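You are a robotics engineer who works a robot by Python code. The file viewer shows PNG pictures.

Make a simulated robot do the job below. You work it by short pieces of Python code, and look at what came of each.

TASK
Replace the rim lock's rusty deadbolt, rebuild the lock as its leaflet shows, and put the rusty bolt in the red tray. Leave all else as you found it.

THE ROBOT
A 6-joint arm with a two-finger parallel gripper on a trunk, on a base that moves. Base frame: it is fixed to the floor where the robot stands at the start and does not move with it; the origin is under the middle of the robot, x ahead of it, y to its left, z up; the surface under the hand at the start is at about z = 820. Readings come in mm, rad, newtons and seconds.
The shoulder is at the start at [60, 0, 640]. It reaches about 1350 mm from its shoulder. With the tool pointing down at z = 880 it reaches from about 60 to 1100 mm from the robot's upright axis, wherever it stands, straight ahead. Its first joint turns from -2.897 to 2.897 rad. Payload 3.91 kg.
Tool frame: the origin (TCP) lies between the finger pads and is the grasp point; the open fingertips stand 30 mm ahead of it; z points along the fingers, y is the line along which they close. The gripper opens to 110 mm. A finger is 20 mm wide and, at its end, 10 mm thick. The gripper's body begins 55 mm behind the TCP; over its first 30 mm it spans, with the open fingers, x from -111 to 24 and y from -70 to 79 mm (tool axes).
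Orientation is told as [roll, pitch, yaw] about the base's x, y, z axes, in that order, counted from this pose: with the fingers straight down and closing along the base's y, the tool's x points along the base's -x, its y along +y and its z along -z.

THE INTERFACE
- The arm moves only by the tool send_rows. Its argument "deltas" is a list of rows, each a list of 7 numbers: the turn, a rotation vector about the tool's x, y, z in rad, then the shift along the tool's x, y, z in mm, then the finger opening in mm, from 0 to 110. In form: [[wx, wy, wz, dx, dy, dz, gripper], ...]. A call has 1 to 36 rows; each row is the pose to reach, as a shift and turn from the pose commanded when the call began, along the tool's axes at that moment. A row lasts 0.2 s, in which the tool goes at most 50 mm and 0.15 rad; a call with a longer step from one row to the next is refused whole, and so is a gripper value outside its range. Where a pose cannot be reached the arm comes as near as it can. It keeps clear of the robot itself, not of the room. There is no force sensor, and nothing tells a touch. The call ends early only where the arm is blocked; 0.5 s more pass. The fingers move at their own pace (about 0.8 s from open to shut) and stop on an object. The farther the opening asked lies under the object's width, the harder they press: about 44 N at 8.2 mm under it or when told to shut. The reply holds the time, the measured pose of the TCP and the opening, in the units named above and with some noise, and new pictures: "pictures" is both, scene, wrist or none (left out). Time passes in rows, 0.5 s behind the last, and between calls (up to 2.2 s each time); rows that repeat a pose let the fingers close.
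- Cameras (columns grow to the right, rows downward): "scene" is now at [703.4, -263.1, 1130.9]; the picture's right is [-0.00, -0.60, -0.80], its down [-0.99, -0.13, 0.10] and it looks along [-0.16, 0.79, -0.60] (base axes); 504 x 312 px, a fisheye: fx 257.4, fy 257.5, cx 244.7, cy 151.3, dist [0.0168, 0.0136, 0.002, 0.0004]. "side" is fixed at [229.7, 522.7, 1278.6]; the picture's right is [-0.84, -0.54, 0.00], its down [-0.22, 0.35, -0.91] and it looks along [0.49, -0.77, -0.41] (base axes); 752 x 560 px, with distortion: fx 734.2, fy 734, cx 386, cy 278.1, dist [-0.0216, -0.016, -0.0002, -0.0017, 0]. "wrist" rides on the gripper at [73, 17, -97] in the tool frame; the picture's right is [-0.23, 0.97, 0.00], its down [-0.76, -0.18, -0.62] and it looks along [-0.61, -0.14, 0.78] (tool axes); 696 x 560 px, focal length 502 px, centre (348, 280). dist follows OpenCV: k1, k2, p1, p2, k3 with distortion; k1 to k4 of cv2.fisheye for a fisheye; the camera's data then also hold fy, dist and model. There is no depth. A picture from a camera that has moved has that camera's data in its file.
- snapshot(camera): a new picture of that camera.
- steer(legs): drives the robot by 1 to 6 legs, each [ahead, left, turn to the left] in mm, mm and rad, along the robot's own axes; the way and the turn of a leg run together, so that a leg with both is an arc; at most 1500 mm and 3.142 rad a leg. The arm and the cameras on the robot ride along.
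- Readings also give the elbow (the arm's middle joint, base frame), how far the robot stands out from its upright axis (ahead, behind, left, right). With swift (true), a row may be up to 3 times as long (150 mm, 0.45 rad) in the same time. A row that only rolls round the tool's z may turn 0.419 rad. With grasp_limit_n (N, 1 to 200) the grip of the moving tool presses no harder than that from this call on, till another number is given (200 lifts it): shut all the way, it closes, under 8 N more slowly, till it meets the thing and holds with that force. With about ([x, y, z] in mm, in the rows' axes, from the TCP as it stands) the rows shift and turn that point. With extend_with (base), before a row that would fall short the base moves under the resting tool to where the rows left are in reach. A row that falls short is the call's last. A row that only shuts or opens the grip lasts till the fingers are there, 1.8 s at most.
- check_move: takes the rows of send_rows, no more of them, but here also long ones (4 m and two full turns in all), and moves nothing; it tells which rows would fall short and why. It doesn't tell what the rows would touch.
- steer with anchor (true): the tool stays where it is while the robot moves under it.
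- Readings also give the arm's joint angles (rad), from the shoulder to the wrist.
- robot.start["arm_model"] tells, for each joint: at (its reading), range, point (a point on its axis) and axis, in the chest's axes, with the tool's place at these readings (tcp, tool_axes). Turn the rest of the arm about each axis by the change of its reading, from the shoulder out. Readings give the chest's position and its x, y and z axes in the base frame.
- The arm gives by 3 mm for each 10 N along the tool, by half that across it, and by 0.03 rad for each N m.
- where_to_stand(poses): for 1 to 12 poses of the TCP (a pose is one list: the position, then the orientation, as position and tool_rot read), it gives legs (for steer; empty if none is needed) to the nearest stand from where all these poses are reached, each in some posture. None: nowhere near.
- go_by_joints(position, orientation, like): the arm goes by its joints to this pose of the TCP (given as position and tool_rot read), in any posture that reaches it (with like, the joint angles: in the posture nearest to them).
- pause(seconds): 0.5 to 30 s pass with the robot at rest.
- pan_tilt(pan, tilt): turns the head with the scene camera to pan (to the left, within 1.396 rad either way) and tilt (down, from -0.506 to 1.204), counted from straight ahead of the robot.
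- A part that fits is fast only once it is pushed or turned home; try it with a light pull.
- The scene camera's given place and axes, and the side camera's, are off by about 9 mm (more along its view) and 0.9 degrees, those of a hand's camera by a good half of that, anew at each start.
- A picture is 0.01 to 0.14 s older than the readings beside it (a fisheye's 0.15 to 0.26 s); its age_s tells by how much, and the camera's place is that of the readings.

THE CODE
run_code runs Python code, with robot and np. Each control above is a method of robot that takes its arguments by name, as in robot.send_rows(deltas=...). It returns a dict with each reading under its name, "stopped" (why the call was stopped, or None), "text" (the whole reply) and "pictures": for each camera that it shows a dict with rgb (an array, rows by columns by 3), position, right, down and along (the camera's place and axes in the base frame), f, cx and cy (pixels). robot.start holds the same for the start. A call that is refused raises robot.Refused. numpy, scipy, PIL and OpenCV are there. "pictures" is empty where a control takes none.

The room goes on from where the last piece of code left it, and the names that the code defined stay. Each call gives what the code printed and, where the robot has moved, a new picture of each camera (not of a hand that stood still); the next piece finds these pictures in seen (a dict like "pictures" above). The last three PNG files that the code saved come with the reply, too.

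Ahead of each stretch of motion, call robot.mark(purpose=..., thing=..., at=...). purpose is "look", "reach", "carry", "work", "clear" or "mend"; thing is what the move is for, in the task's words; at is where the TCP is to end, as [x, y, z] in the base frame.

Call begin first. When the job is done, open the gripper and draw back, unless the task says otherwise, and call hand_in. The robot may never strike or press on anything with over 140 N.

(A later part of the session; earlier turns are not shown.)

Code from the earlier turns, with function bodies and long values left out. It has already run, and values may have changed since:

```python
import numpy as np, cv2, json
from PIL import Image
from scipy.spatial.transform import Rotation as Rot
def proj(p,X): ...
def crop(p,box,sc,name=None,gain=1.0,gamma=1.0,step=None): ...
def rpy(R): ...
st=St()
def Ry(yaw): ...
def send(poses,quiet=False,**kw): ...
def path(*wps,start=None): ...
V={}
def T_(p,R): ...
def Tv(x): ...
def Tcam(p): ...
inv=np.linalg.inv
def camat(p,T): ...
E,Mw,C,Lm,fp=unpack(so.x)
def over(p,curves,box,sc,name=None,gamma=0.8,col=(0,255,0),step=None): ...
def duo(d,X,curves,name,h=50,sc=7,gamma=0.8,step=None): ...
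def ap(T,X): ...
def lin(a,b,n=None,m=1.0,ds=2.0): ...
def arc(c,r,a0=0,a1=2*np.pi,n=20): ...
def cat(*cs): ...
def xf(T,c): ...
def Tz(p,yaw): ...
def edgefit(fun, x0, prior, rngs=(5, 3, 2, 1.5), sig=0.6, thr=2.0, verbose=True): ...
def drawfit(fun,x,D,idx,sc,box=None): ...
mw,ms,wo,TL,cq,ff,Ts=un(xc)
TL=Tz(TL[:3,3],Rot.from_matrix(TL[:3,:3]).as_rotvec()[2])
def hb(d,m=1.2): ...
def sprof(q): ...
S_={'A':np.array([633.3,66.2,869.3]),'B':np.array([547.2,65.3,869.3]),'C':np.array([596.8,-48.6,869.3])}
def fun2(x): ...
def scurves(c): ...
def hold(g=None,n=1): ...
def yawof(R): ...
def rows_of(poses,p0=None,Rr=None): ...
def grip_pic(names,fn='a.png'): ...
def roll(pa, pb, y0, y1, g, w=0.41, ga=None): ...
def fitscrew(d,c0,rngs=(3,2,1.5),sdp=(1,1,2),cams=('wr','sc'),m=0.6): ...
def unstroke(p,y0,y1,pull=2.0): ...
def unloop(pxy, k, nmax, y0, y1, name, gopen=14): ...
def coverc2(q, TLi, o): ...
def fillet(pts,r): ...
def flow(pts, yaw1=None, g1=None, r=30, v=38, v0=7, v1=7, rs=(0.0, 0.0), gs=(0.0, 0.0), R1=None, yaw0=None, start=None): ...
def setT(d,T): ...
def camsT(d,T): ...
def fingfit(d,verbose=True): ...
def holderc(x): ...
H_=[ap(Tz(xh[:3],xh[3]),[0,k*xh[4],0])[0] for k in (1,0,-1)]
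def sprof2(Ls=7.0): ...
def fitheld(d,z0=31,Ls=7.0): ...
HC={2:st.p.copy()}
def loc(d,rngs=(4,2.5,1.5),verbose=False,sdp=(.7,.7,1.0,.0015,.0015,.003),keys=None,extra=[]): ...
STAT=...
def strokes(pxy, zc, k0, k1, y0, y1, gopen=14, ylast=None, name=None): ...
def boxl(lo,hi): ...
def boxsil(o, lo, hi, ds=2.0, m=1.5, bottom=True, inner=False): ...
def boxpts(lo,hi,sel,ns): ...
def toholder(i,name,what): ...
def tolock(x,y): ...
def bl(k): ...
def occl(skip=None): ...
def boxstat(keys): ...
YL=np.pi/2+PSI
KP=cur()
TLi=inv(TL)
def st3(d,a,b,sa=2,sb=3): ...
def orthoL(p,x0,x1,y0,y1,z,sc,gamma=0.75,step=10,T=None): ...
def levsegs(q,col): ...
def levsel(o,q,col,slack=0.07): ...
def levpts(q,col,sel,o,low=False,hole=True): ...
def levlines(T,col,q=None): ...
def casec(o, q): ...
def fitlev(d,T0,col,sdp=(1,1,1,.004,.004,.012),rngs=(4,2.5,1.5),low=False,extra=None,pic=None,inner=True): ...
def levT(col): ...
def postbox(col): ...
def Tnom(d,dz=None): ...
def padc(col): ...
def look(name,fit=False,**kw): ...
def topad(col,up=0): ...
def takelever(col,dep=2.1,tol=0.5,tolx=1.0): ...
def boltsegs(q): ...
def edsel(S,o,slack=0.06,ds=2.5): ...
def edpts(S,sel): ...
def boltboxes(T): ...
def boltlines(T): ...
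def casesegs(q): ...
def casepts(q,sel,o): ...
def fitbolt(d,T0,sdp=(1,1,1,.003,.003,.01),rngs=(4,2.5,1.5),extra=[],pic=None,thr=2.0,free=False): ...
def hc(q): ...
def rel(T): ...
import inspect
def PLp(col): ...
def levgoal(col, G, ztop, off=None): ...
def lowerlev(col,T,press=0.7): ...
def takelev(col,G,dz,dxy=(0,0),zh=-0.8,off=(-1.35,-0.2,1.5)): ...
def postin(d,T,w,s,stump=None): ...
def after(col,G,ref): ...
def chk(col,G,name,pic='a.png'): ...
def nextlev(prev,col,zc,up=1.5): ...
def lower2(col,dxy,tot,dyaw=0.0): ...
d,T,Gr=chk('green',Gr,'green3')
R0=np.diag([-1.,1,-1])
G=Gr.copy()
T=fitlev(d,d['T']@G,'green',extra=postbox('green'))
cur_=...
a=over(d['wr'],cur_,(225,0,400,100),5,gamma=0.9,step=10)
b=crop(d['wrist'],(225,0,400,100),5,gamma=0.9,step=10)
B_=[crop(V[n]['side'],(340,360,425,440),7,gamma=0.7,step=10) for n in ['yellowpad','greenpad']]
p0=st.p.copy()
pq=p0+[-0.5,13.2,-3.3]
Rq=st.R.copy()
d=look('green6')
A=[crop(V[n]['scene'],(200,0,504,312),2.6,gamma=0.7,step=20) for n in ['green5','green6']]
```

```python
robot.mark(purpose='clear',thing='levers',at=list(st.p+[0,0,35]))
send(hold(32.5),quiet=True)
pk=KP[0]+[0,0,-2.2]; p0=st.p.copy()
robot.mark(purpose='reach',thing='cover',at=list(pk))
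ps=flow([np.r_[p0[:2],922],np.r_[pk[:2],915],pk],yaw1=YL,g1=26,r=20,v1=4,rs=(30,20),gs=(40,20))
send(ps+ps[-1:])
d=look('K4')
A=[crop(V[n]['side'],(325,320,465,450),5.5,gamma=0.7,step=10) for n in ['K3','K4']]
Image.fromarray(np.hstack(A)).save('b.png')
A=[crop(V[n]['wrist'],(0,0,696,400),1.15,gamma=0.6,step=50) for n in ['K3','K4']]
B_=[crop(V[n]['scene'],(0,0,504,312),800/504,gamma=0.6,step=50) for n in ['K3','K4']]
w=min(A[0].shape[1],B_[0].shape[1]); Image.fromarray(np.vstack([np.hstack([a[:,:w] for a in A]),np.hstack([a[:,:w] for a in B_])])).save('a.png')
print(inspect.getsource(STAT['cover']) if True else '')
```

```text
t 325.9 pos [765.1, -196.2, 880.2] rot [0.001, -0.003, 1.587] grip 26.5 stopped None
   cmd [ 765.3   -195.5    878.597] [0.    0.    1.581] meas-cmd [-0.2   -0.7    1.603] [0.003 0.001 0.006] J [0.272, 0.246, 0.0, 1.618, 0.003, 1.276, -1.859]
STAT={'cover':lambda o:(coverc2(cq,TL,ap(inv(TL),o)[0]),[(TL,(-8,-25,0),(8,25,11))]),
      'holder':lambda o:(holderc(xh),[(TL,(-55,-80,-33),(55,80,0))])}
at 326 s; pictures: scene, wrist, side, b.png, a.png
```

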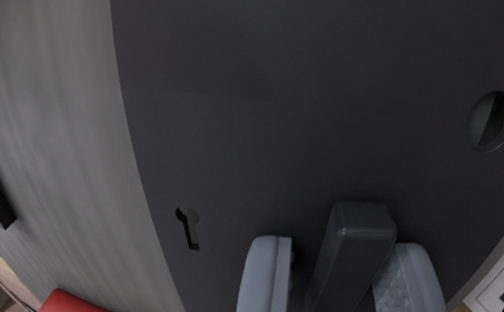

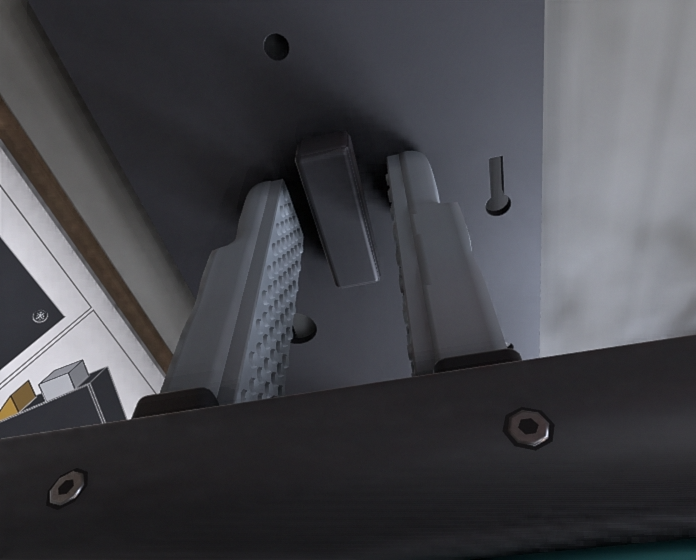

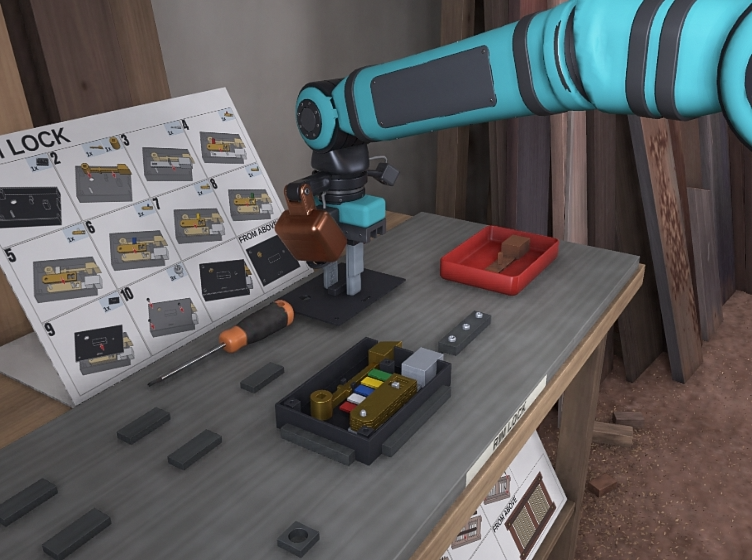

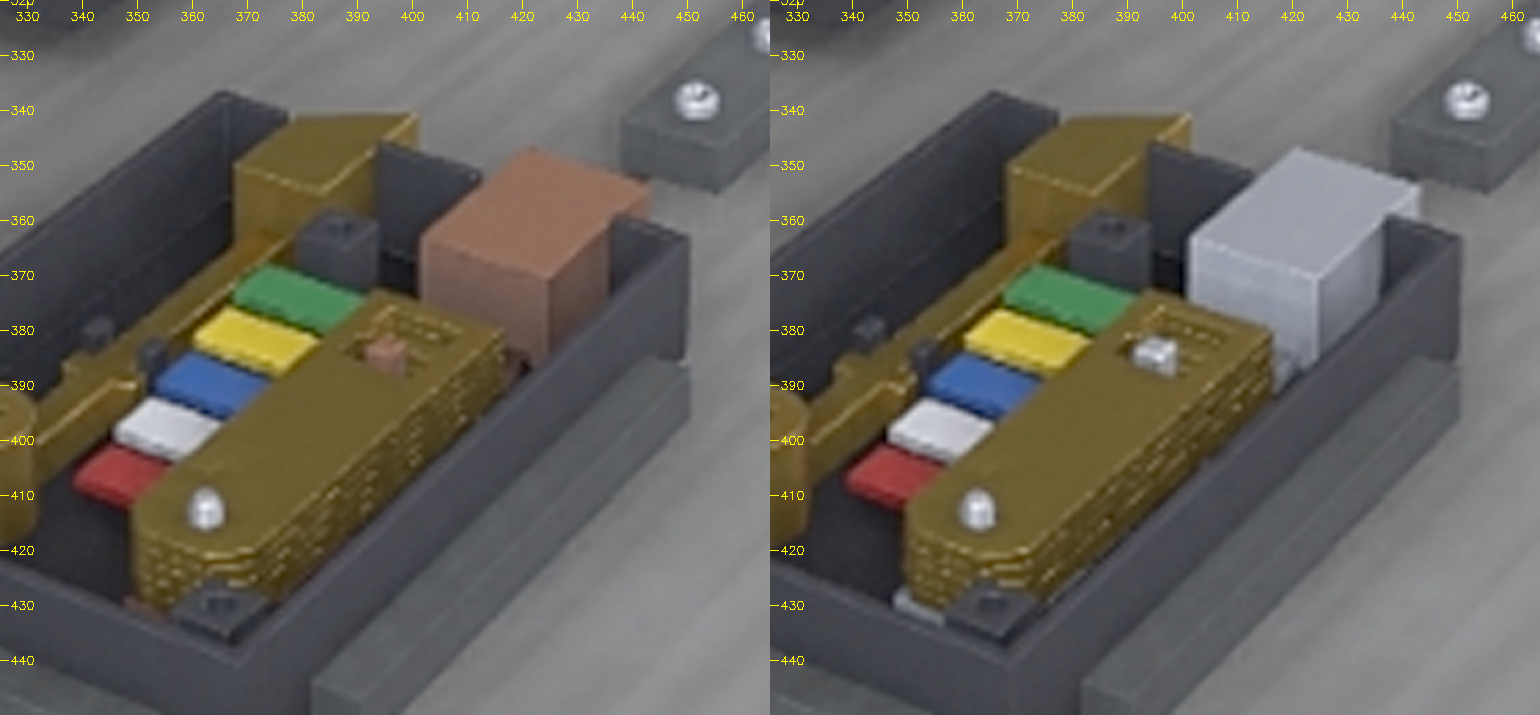

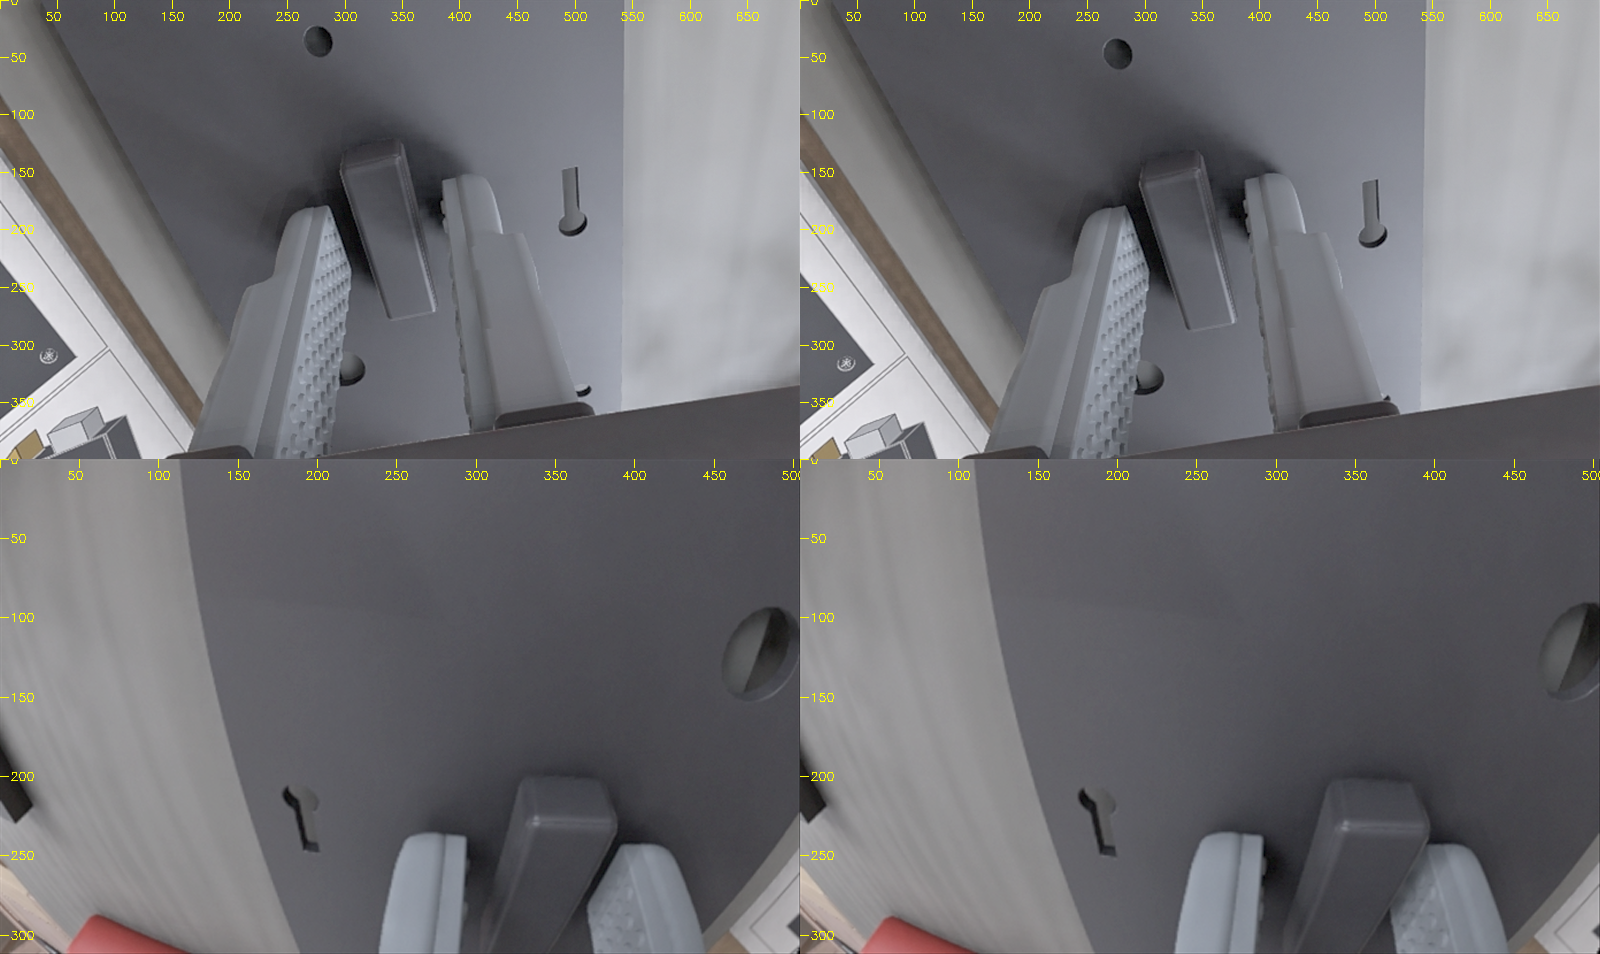

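```python
SL={k:ap(TLi,np.r_[S_[k][:2],869.3])[0] for k in 'ABC'}; print(SL)
def covpts(T,o,rh=2.9):
    c=coverc2(cq,T,ap(inv(T),o)[0])
    return c
def fitcover(d,T0,sdp=(1.5,1.5,1.5,.004,.004,.008),rngs=(6,4,2.5,1.5),pic=None,cams=('wr','sc')):
    base=[cat(coverc2(cq,np.eye(4),ap(inv(T0),d[c]['position'])[0]),arc((SL['C'][0],SL['C'][1],0),RH,n=16)) for c in cams]
    f=lambda x:[(d[c],xf(T0@Tv(x),b),hb(d,0.8)+[(T0,(-7.5,-23.5,0),(7.5,21,11))]) for c,b in zip(cams,base)]
    x,sd,D=edgefit(f,np.zeros(6),lambda x:x/np.array(sdp),rngs=rngs,verbose=False,thr=1.5)
    T=T0@Tv(x); G=inv(d['T'])@T; Tl=TLi@T
    print('   cover in tool',G[:3,3].round(2),Rot.from_matrix(G[:3,:3]@GC0[:3,:3].T).as_rotvec().round(4),'| lock',Tl[:3,3].round(2),Rot.from_matrix(Tl[:3,:3]).as_rotvec().round(4),'n',[int(e[2].sum()) for e in D],'sd',sd.round(3))
    if pic:
        a=drawfit(f,x,D,[0],1.4,(0,0,696,400)); b=drawfit(f,x,D,[1],560/312,(100,0,504,312)); Image.fromarray(np.hstack([a[:558],b[:558]])).save(pic)
    return T
RH=3.0
GC0=T_([0,0,0],np.array([[0,-1.,0],[-1,0,0],[0,0,-1]]))
for n,g in [('K0',(0,0,34)),('K1',(-0.5,0,32.5)),('K3',(-2.4,0,33.6)),('K4',(-4,-0.5,32.5))]:
    dd=V[n]; T=fitcover(dd,dd['T']@T_(g,GC0[:3,:3]),pic='a.png' if n=='K4' else ('b.png' if n=='K1' else None))
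GC=inv(d['T'])@T
```

```text
{'A': array([43.091, 68.446,  0.003]), 'B': array([-43.257,  68.355,   0.003]), 'C': array([  4.906, -45.889,   0.003])}
   cover in tool [-2.8  -0.66 34.97] [ 0.006 -0.002 -0.006] | lock [-0.16 -0.19 -0.04] [ 0.001 -0.004  0.001] n [72, 92] sd [0.04  0.047 0.036 0.001 0.001 0.001]
   cover in tool [-2.43 -0.01 33.48] [ 0.004 -0.006 -0.001] | lock [-0.02  0.04  0.11] [ 0.003 -0.003 -0.001] n [93, 92] sd [0.033 0.041 0.033 0.001 0.001 0.001]
   cover in tool [-2.41 -0.08 33.42] [ 0.006 -0.003  0.001] | lock [ 171.01 -193.26  -19.62] [ 0.002 -0.006 -0.003] n [91, 87] sd [0.036 0.047 0.033 0.001 0.001 0.001]
   cover in tool [-3.92 -0.7  31.  ] [0.001 0.001 0.005] | lock [ 171.24 -191.34  -20.8 ] [-0.002 -0.001 -0.007] n [98, 78] sd [0.035 0.044 0.035 0.001 0.001 0.001]
at 326 s; pictures: b.png, a.png
```

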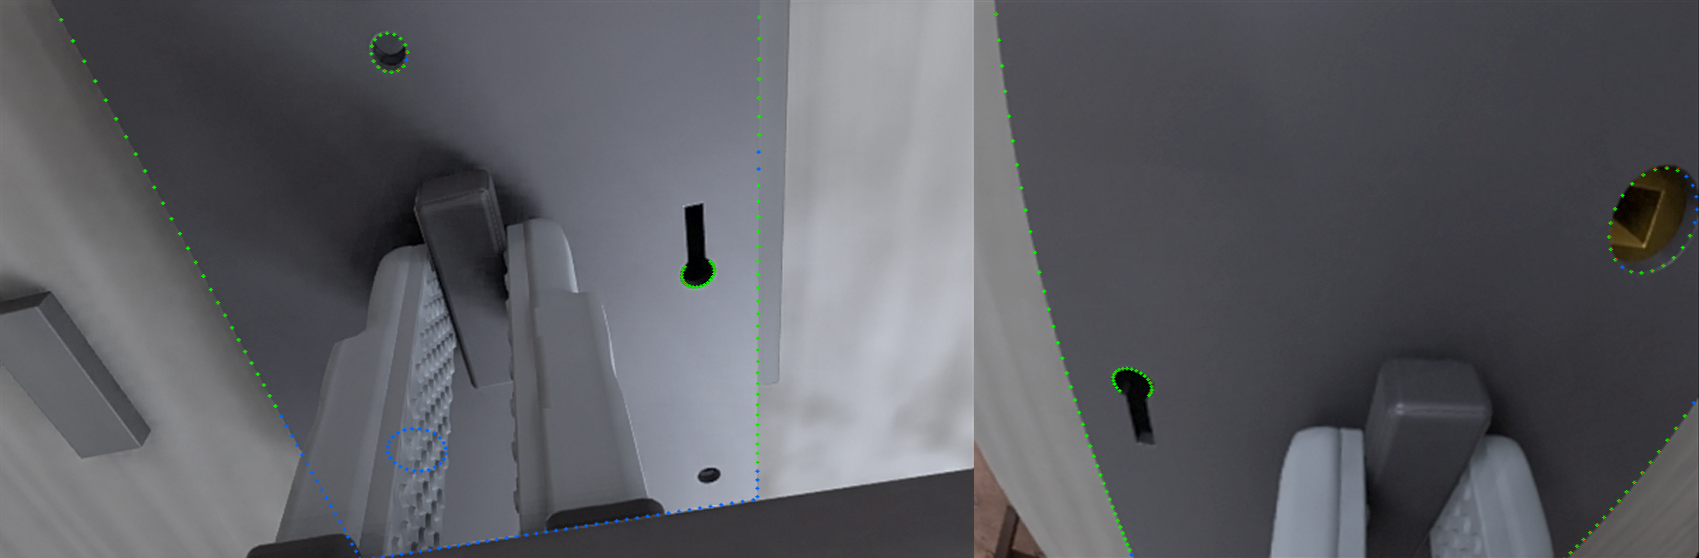

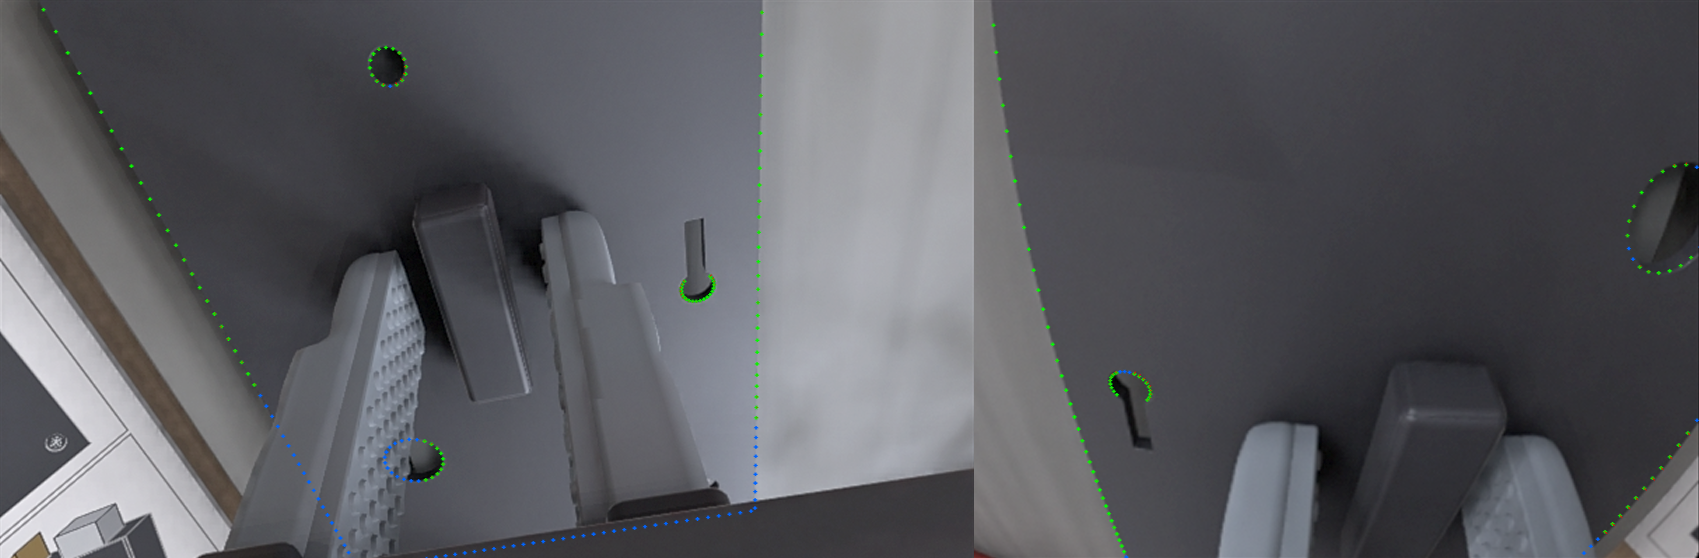

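```python
p0=st.p+[0.6,2.6,0.6]
send([(p0,st.R,22),(p0,st.R,0)],quiet=True); print(st.last['gripper_width'])
dd=look('K5'); T=fitcover(dd,dd['T']@T_((-2,0,31.2),GC0[:3,:3])); GC=inv(dd['T'])@T
def covgoal(G,z,off,dxy=(0,0),dyaw=0.0):
    Tg=TL@Tz([*dxy,z],dyaw); best=None
    for yw in YL+np.linspace(-0.03,0.03,241):
        R=Ry(yw)@Rot.from_rotvec([0,0.001,0.002]).as_matrix(); a=R@G[:3,1]; e=abs(np.cross(a,Tg[:3,1])[2])
        if best is None or e<best[0]: best=(e,yw,R)
    _,yw,R=best
    return Tg[:3,3]-R@G[:3,3]-np.array(off),yw
ph,yw=covgoal(GC,2.8,(-1.2,-0.9,1.4)); print(ph,yw)
robot.mark(purpose='carry',thing='cover',at=list(ph))
ps=flow([np.r_[p0[:2],930],np.r_[ph[:2],930],ph],yaw1=yw,r=22,v=32,v1=4,rs=(20,20))
send(ps+ps[-1:])
d=look('K6'); T=fitcover(d,d['T']@GC,pic='a.png'); GC=inv(d['T'])@T
A=[crop(V[n]['side'],(265,325,465,475),4,gamma=0.6,step=10) for n in ['K1','K6']]
Image.fromarray(np.hstack(A)).save('b.png')
```

```text
13.8
   cover in tool [-3.45 -0.01 31.54] [ 0.    -0.002  0.002] | lock [ 171.17 -189.22  -20.75] [ 0.001 -0.    -0.004] n [95, 86] sd [0.034 0.044 0.036 0.001 0.001 0.001]
[592.552  -5.113 902.244] 1.5848522518192756
t 329.9 pos [590.7, -3.1, 904.9] rot [0.001, -0.001, 1.582] grip 13.8 stopped None
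   cmd [592.552  -5.113 902.244] [0.    0.    1.585] meas-cmd [-1.852  2.013  2.656] [ 0.001  0.001 -0.003] J [0.009, -0.089, 0.0, 1.97, 0.0, 1.258, -1.592]
   cover in tool [-3.45 -0.02 31.51] [ 0.002 -0.002  0.002] | lock [-0.28  0.3   2.34] [ 0.001 -0.002 -0.   ] n [88, 86] sd [0.032 0.042 0.032 0.001 0.001 0.001]
at 330 s; pictures: scene, wrist, side, a.png, b.png
```

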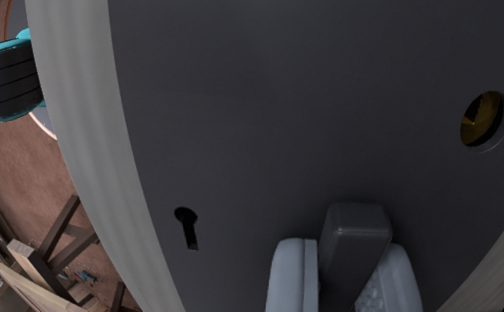

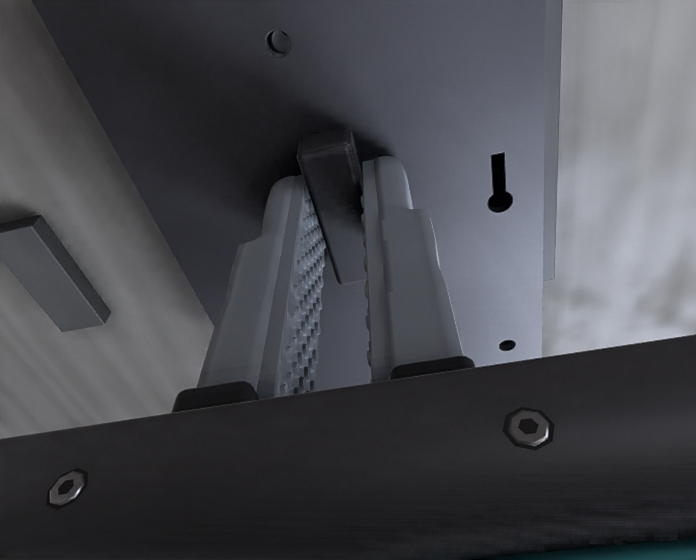

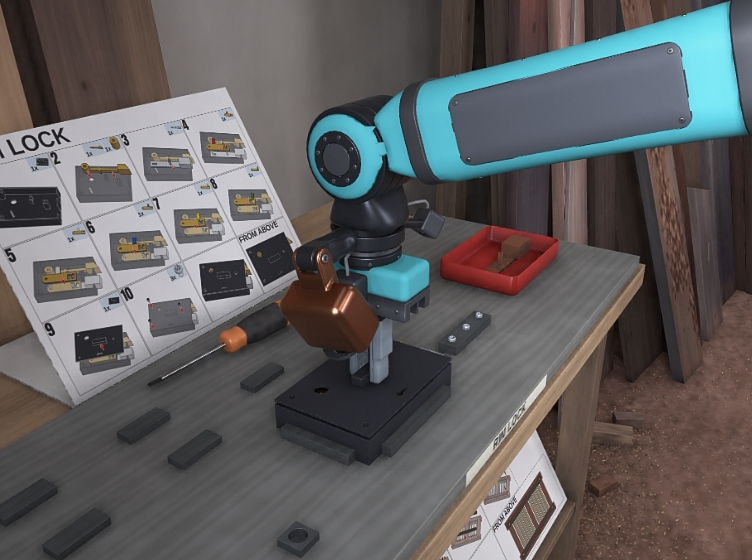

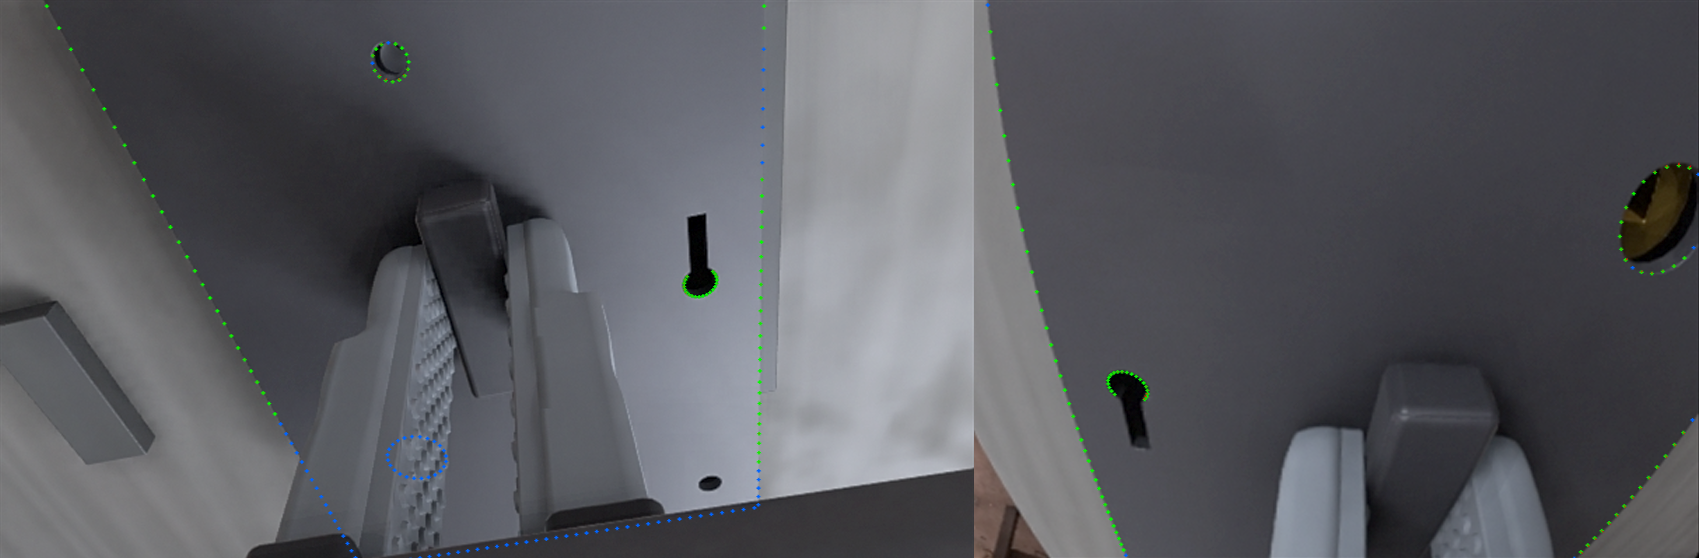

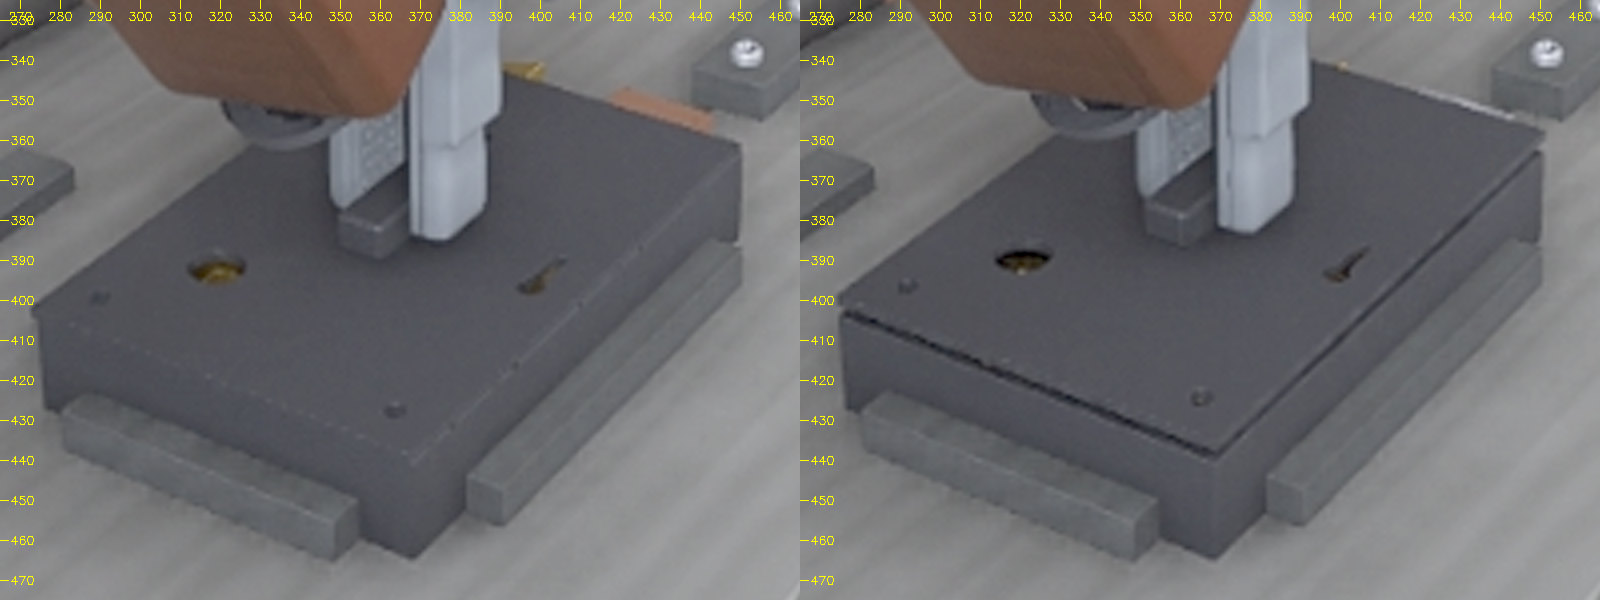

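```python
def sidecov(d,z0,sdp=(2,2,2,.002,.002,.01),pic=None):
    c=d['si']; T0=TL@Tz([0,0,z0],0)
    hx,hy=cq[0],cq[1]
    base=cat(lin((hx,hy,0),(hx,10,0),30),lin((-10,-hy,0),(-hx,-hy,0),20),lin((hx,hy,-0.3),(hx,hy,-2.7),2),lin((-hx,-hy,-0.3),(-hx,-hy,-2.7),2),arc((cq[2],cq[3],0),cq[4],n=24),arc((cq[5],cq[6],0),cq[7],-0.8,np.pi+0.8,n=12))
    f=lambda x:[(c,xf(T0@Tv(x),base),[])]
    x,sd,D=edgefit(f,np.zeros(6),lambda x:x/np.array(sdp),rngs=(2.5,1.5,1.2),verbose=False,thr=1.5)
    print('  side cover',(x+[0,0,z0,0,0,0]).round(3),sd.round(3),[int(e[2].sum()) for e in D])
    if pic: Image.fromarray(drawfit(f,x,D,[0],6,(265,325,465,475))).save(pic)
    return x
for n in ['L0','H1b','K0','K1']:
    if 'si' not in V[n]: V[n]['si']=camat(V[n]['side'],Tcam(V[n]['side'])@E['side'])
    print(n,end=''); sidecov(V[n],0,sdp=(2,2,.01,.0001,.0001,.01))
print('K6',end=''); sidecov(d,3.0,sdp=(2,2,1,.002,.002,.01),pic='b.png')
ims=[]
for n in ['K0','K1','K6']:
    dd=dict(V[n]); setT(dd,Tnom(dd)); 
    g={'K0':(-2.8,-.66,35),'K1':(-2.4,0,33.5),'K6':(-3.45,0,31.5)}[n]
    Tc=fitcover(dd,dd['T']@T_(g,GC0[:3,:3])); G=inv(dd['T'])@Tc
    for dy in (-1,0,1):
        T0=Tnom(dd); T0[1,3]+=dy; setT(dd,T0)
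        loc(dd,keys=['fence','pads'],extra=[(dd['T']@G,(-55.7,-80.5,-3),(55.7,80.5,0))],sdp=(1,1,1.5,.002,.002,.003))
        Tl=TLi@dd['T']@G; print(n,Tl[:3,3].round(2),Rot.from_matrix(Tl[:3,:3]).as_rotvec().round(4))
    Tc=dd['T']@G; u=proj(dd['wr'],ap(Tc,SL['C']))[0].astype(int); w=proj(dd['wr'],ap(Tc,SL['B']))[0].astype(int)
    ims.append(np.vstack([crop(dd['wrist'],(u[0]-20,u[1]-20,u[0]+20,u[1]+20),12,gain=1.8,gamma=0.8,step=5),crop(dd['wrist'],(w[0]-15,w[1]-12,w[0]+15,w[1]+12),16,gain=1.5,gamma=0.6,step=5)]))
Image.fromarray(np.hstack(ims)).save('a.png')
```

```text
L0  side cover [ 0.05  -0.649 -0.     0.     0.     0.003] [0.165 0.188 0.01  0.    0.    0.003] [84]
H1b  side cover [ 0.114  0.752 -0.     0.     0.     0.006] [0.168 0.181 0.01  0.    0.    0.003] [84]
K0  side cover [ 0.102  0.75  -0.     0.     0.     0.006] [0.169 0.188 0.01  0.    0.    0.003] [83]
K1  side cover [ 0.142  1.428 -0.    -0.     0.     0.003] [0.17  0.183 0.01  0.    0.    0.003] [84]
K6  side cover [-0.219 -0.627  2.747 -0.     0.001  0.006] [0.561 0.809 0.583 0.002 0.002 0.004] [79]
   cover in tool [-2.96 -0.78 34.94] [ 0.003 -0.002 -0.006] | lock [ 0.38  1.98 -0.85] [ 0.001 -0.003  0.004] n [69, 92] sd [0.041 0.041 0.034 0.001 0.001 0.001]
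   loc [590.995  -3.889 903.182] [0.    0.001 1.579] true-cmd [-1.434 -0.944  0.685] n [61, 0] sd [0.19 0.17 0.15]
K0 [ 0.44  1.63 -1.06] [ 0.001 -0.003  0.004]
   loc [590.991  -3.826 903.18 ] [0.    0.001 1.579] true-cmd [-1.439 -0.881  0.683] n [61, 0] sd [0.19 0.17 0.15]
K0 [ 0.44  1.69 -1.06] [ 0.001 -0.003  0.004]
   loc [590.981  -3.77  903.174] [0.    0.001 1.579] true-cmd [-1.448 -0.825  0.677] n [61, 0] sd [0.19 0.17 0.15]
K0 [ 0.43  1.74 -1.07] [ 0.    -0.003  0.004]
   cover in tool [-2.44 -0.01 33.48] [ 0.004 -0.006 -0.001] | lock [ 0.23  2.05 -1.19] [ 0.005 -0.004 -0.001] n [93, 92] sd [0.033 0.041 0.033 0.001 0.001 0.001]
   loc [591.485  -3.209 902.62 ] [-0.     0.001  1.579] true-cmd [-1.544 -0.864  1.923] n [59, 0] sd [0.19 0.17 0.15]
K1 [ 0.18  1.79 -0.16] [ 0.005 -0.004 -0.001]
   loc [591.432  -3.171 902.57 ] [-0.001  0.001  1.579] true-cmd [-1.598 -0.826  1.873] n [60, 0] sd [0.19 0.14 0.12]
K1 [ 0.14  1.83 -0.21] [ 0.005 -0.004 -0.001]
   loc [591.468  -3.137 902.604] [-0.     0.001  1.579] true-cmd [-1.561 -0.792  1.907] n [59, 0] sd [0.19 0.16 0.15]
K1 [ 0.17  1.85 -0.18] [ 0.005 -0.004 -0.001]
   cover in tool [-3.45 -0.03 31.51] [ 0.002 -0.002  0.002] | lock [-0.28  0.3   2.33] [ 0.001 -0.002 -0.   ] n [89, 86] sd [0.032 0.042 0.032 0.001 0.001 0.001]
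   loc [591.225  -6.511 903.097] [0.001 0.001 1.581] true-cmd [-1.327 -1.398  0.853] n [62, 0] sd [0.19 0.17 0.15]
K6 [-0.13 -0.49  2.29] [ 0.001 -0.001 -0.002]
   loc [591.219  -6.46  903.094] [0.001 0.001 1.581] true-cmd [-1.333 -1.347  0.85 ] n [62, 0] sd [0.19 0.17 0.15]
K6 [-0.13 -0.44  2.28] [ 0.001 -0.001 -0.002]
   loc [591.218  -6.419 903.091] [0.001 0.001 1.581] true-cmd [-1.334 -1.306  0.847] n [62, 0] sd [0.19 0.17 0.15]
K6 [-0.13 -0.41  2.28] [ 0.001 -0.001 -0.002]
at 330 s; pictures: b.png, a.png
```

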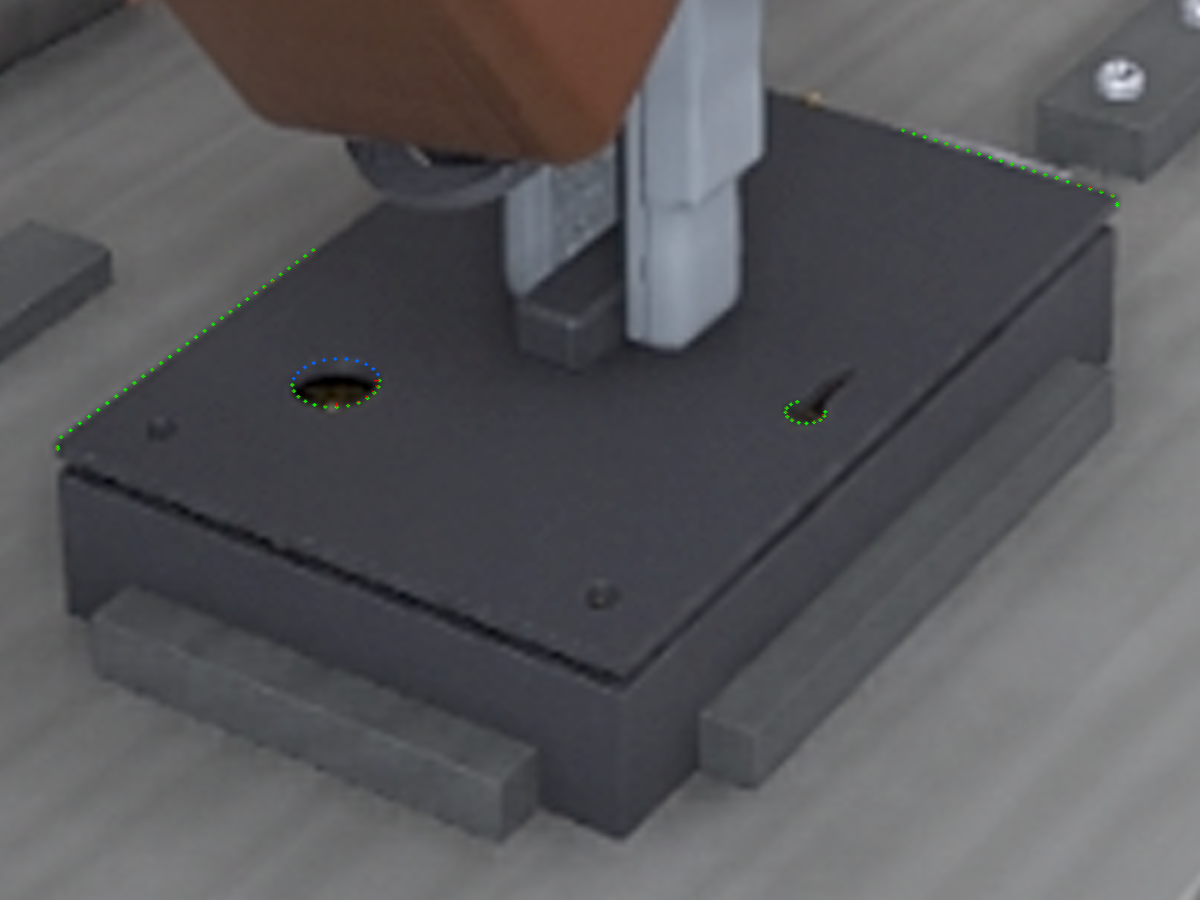

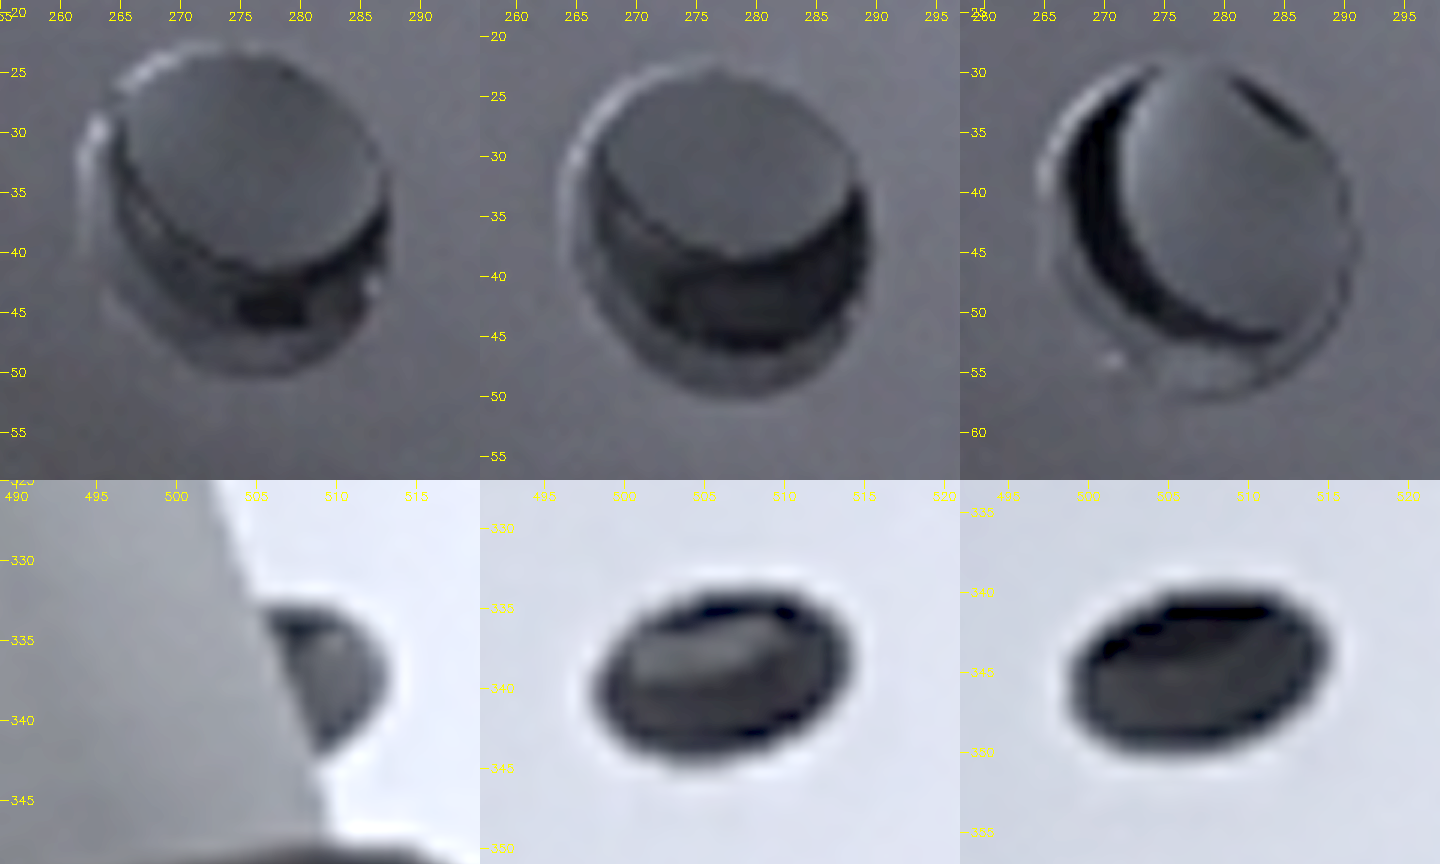

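```python
p0=st.p.copy()
ps=path((p0+[0.25,0.5,-1.5],None,None,dict(n=1)),(p0+[0.25,0.5,-3.8],None,None,dict(n=2)))
send(ps+ps[-1:])
d=look('K7'); T=fitcover(d,d['T']@GC); G=inv(d['T'])@T
print('L0',end=''); sidecov(V['L0'],0,sdp=(2,2,.01,.0001,.0001,.01))
print('K7',end=''); sidecov(d,0,sdp=(2,2,.01,.0001,.0001,.01))
print('K7 free z',end=''); sidecov(d,0,sdp=(2,2,1,.002,.002,.01))
dd=dict(d); loc(dd,keys=['fence','pads'],extra=[(dd['T']@G,(-55.7,-80.5,-3),(55.7,80.5,0))],sdp=(1,1,1.5,.002,.002,.003))
Tl=TLi@dd['T']@G; print(Tl[:3,3].round(2),Rot.from_matrix(Tl[:3,:3]).as_rotvec().round(4))
u=proj(d['wr'],ap(T,SL['C']))[0].astype(int); w=proj(d['wr'],ap(T,SL['B']))[0].astype(int); v=proj(d['sc'],ap(T,[cq[2],cq[3],0]))[0].astype(int)
Image.fromarray(np.hstack([crop(d['wrist'],(u[0]-20,u[1]-20,u[0]+20,u[1]+20),12,gain=1.8,gamma=0.8,step=5),crop(d['wrist'],(w[0]-15,w[1]-15,w[0]+15,w[1]+15),16,gain=1.5,gamma=0.6,step=5),crop(d['scene'],(424,80,504,160),6,gain=1.5,gamma=0.7,step=10)])).save('a.png')
A=[crop(V[n]['side'],(265,325,465,475),4,gamma=0.6,step=10) for n in ['L0','K7']]
Image.fromarray(np.hstack(A)).save('b.png')
```

```text
t 330.8 pos [591.5, -3.4, 902.7] rot [-0.001, -0.004, 1.585] grip 13.8 stopped None
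   cmd [592.802  -4.613 898.444] [0.    0.    1.585] meas-cmd [-1.302  1.213  4.256] [ 0.004 -0.001  0.   ] J [0.009, -0.087, 0.0, 1.974, 0.003, 1.253, -1.593]
   cover in tool [-3.44 -0.04 31.5 ] [ 0.002 -0.002  0.002] | lock [-0.01  0.79 -1.45] [ 0.001 -0.002 -0.   ] n [88, 87] sd [0.031 0.042 0.032 0.001 0.001 0.001]
L0  side cover [ 0.05  -0.649 -0.     0.     0.     0.003] [0.165 0.188 0.01  0.    0.    0.003] [84]
K7  side cover [ 0.196 -0.489 -0.    -0.     0.     0.006] [0.159 0.185 0.01  0.    0.    0.003] [83]
K7 free z  side cover [ 0.263 -0.582 -0.075 -0.     0.001  0.005] [0.568 0.827 0.597 0.002 0.002 0.004] [83]
   loc [591.163  -5.717 900.531] [-0.002 -0.001  1.58 ] true-cmd [-1.639 -1.104  2.087] n [68, 0] sd [0.18 0.11 0.09]
[-0.08  0.36 -0.26] [ 0.004 -0.004 -0.003]
at 331 s; pictures: scene, wrist, side, a.png, b.png
```

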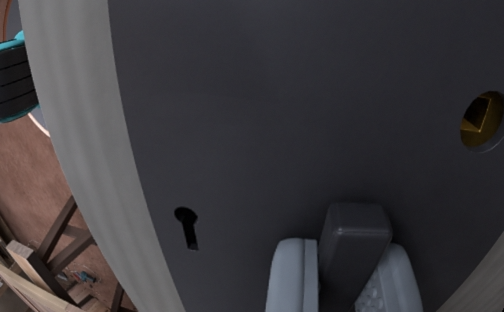

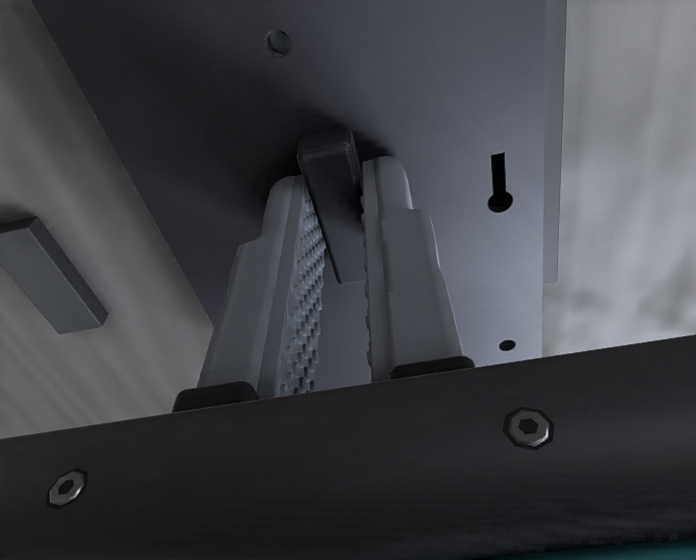

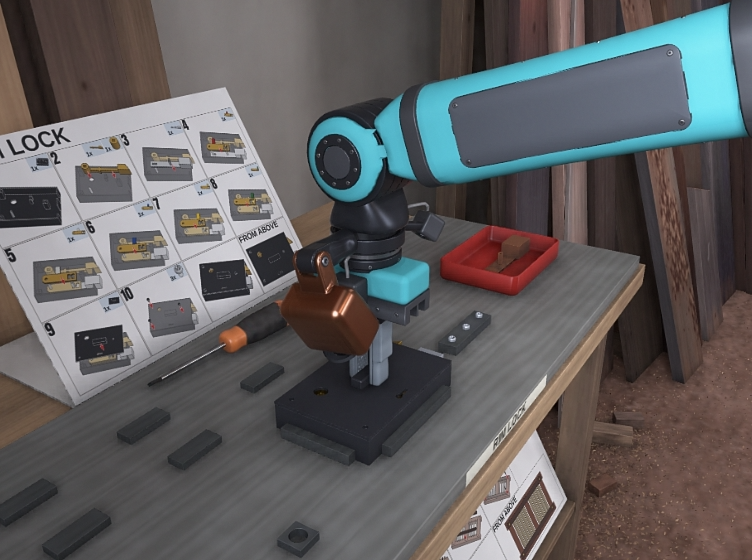

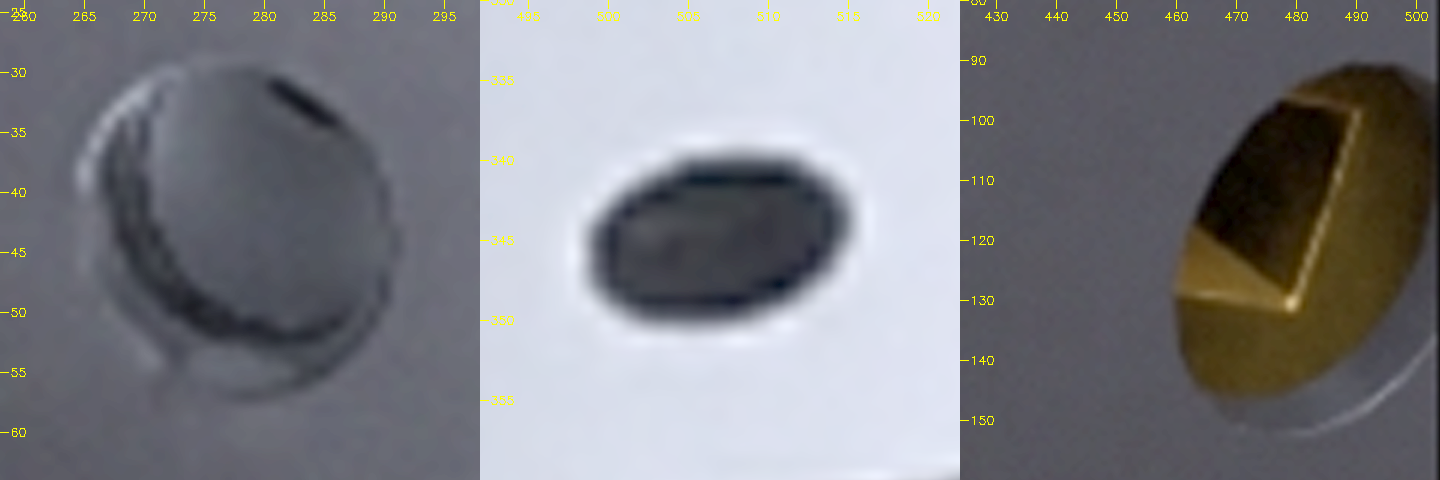

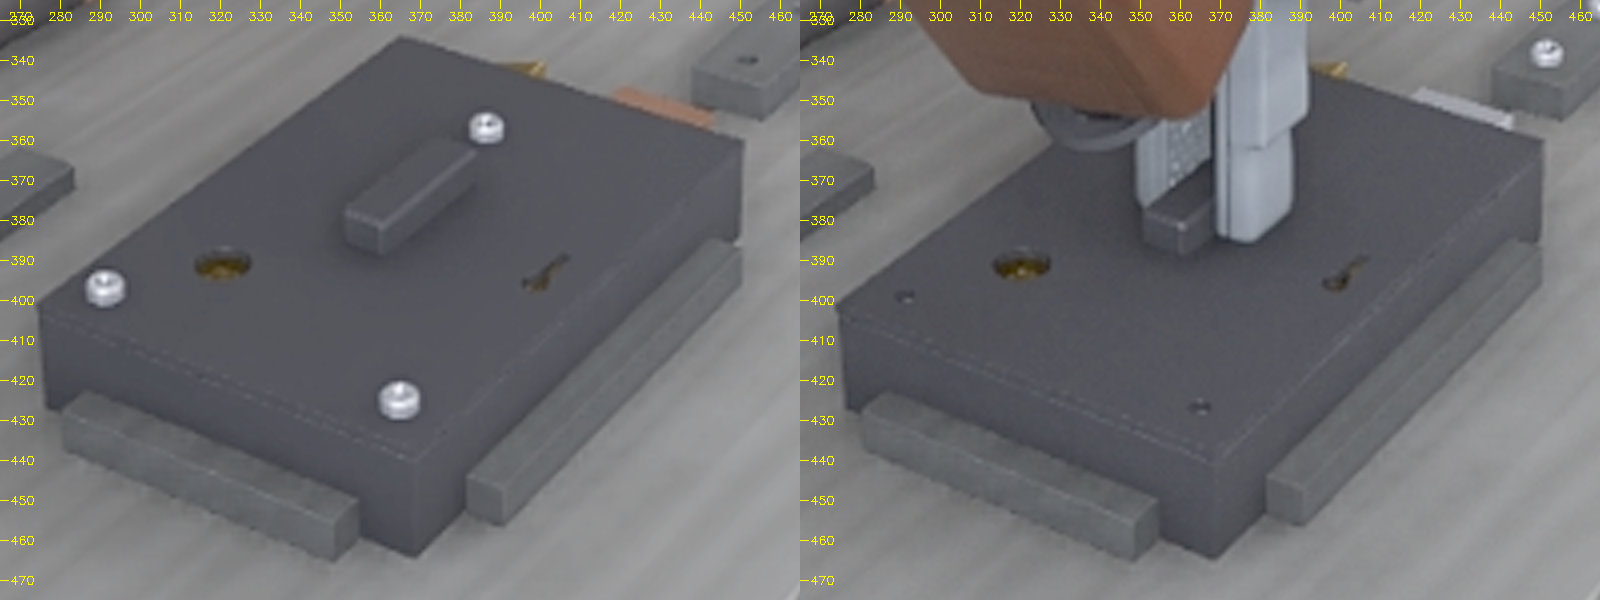

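```python
dd=V['H1b']; print(HC, dd['cmd'][0]); tip,cv_=fitheld(dd)
robot.mark(purpose='clear',thing='cover',at=list(st.p+[0,0,25]))
p0=st.p+[0,0,0.9]; Rq=Ry(yawof(st.R)-0.002)
send([(p0,Rq,0),(p0,Rq,24)],quiet=True)
ph=np.array([H_[0][0]+1.2,H_[0][1]+0.9,850.3+31.3-1.4])
robot.mark(purpose='reach',thing='cover screw',at=list(ph))
ps=flow([np.r_[p0[:2],926],np.r_[ph[:2],918],ph],yaw1=YL,g1=17,r=18,v1=4,rs=(25,20),gs=(30,20))
send(ps+ps[-1:])
d=look('S0'); x=fitscrew(d,np.r_[H_[0][:2],850.3])
print('L0',end=''); sidecov(V['L0'],0,sdp=(2,2,.01,.0001,.0001,.01))
print('now',end=''); sidecov(d,0,sdp=(2,2,.01,.0001,.0001,.01))
duo(d,x,scurves(x),'a.png')
```

```text
{2: array([ 575.531, -224.129,  881.866]), 1: array([ 574.571, -187.561,  881.9  ]), 0: array([ 574.745, -151.758,  881.221])} [ 574.745 -151.758  881.221]
   held [-0.05  -0.204 31.146  0.024 -0.002  7.016] tip tool [-0.063 -0.37  38.16 ] tip [ 573.869 -152.728  844.34 ] [25, 15, 24, 13]
t 334.7 pos [572.0, -151.0, 882.3] rot [0.001, -0.002, 1.585] grip 17.5 stopped None
   cmd [ 574.696 -151.237  880.2  ] [0.    0.    1.581] meas-cmd [-2.696  0.237  2.1  ] [0.002 0.001 0.004] J [0.286, -0.073, 0.0, 1.997, 0.002, 1.218, -1.873]
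   screw [ 573.828 -152.099  849.75 ] in tool [ 0.235 -0.63  31.35 ] n [39, 44]
L0  side cover [ 0.05  -0.649 -0.     0.     0.     0.003] [0.165 0.188 0.01  0.    0.    0.003] [84]
now  side cover [ 0.122  0.001 -0.     0.     0.     0.005] [0.159 0.177 0.01  0.    0.    0.003] [85]
at 335 s; pictures: scene, wrist, side, a.png
```

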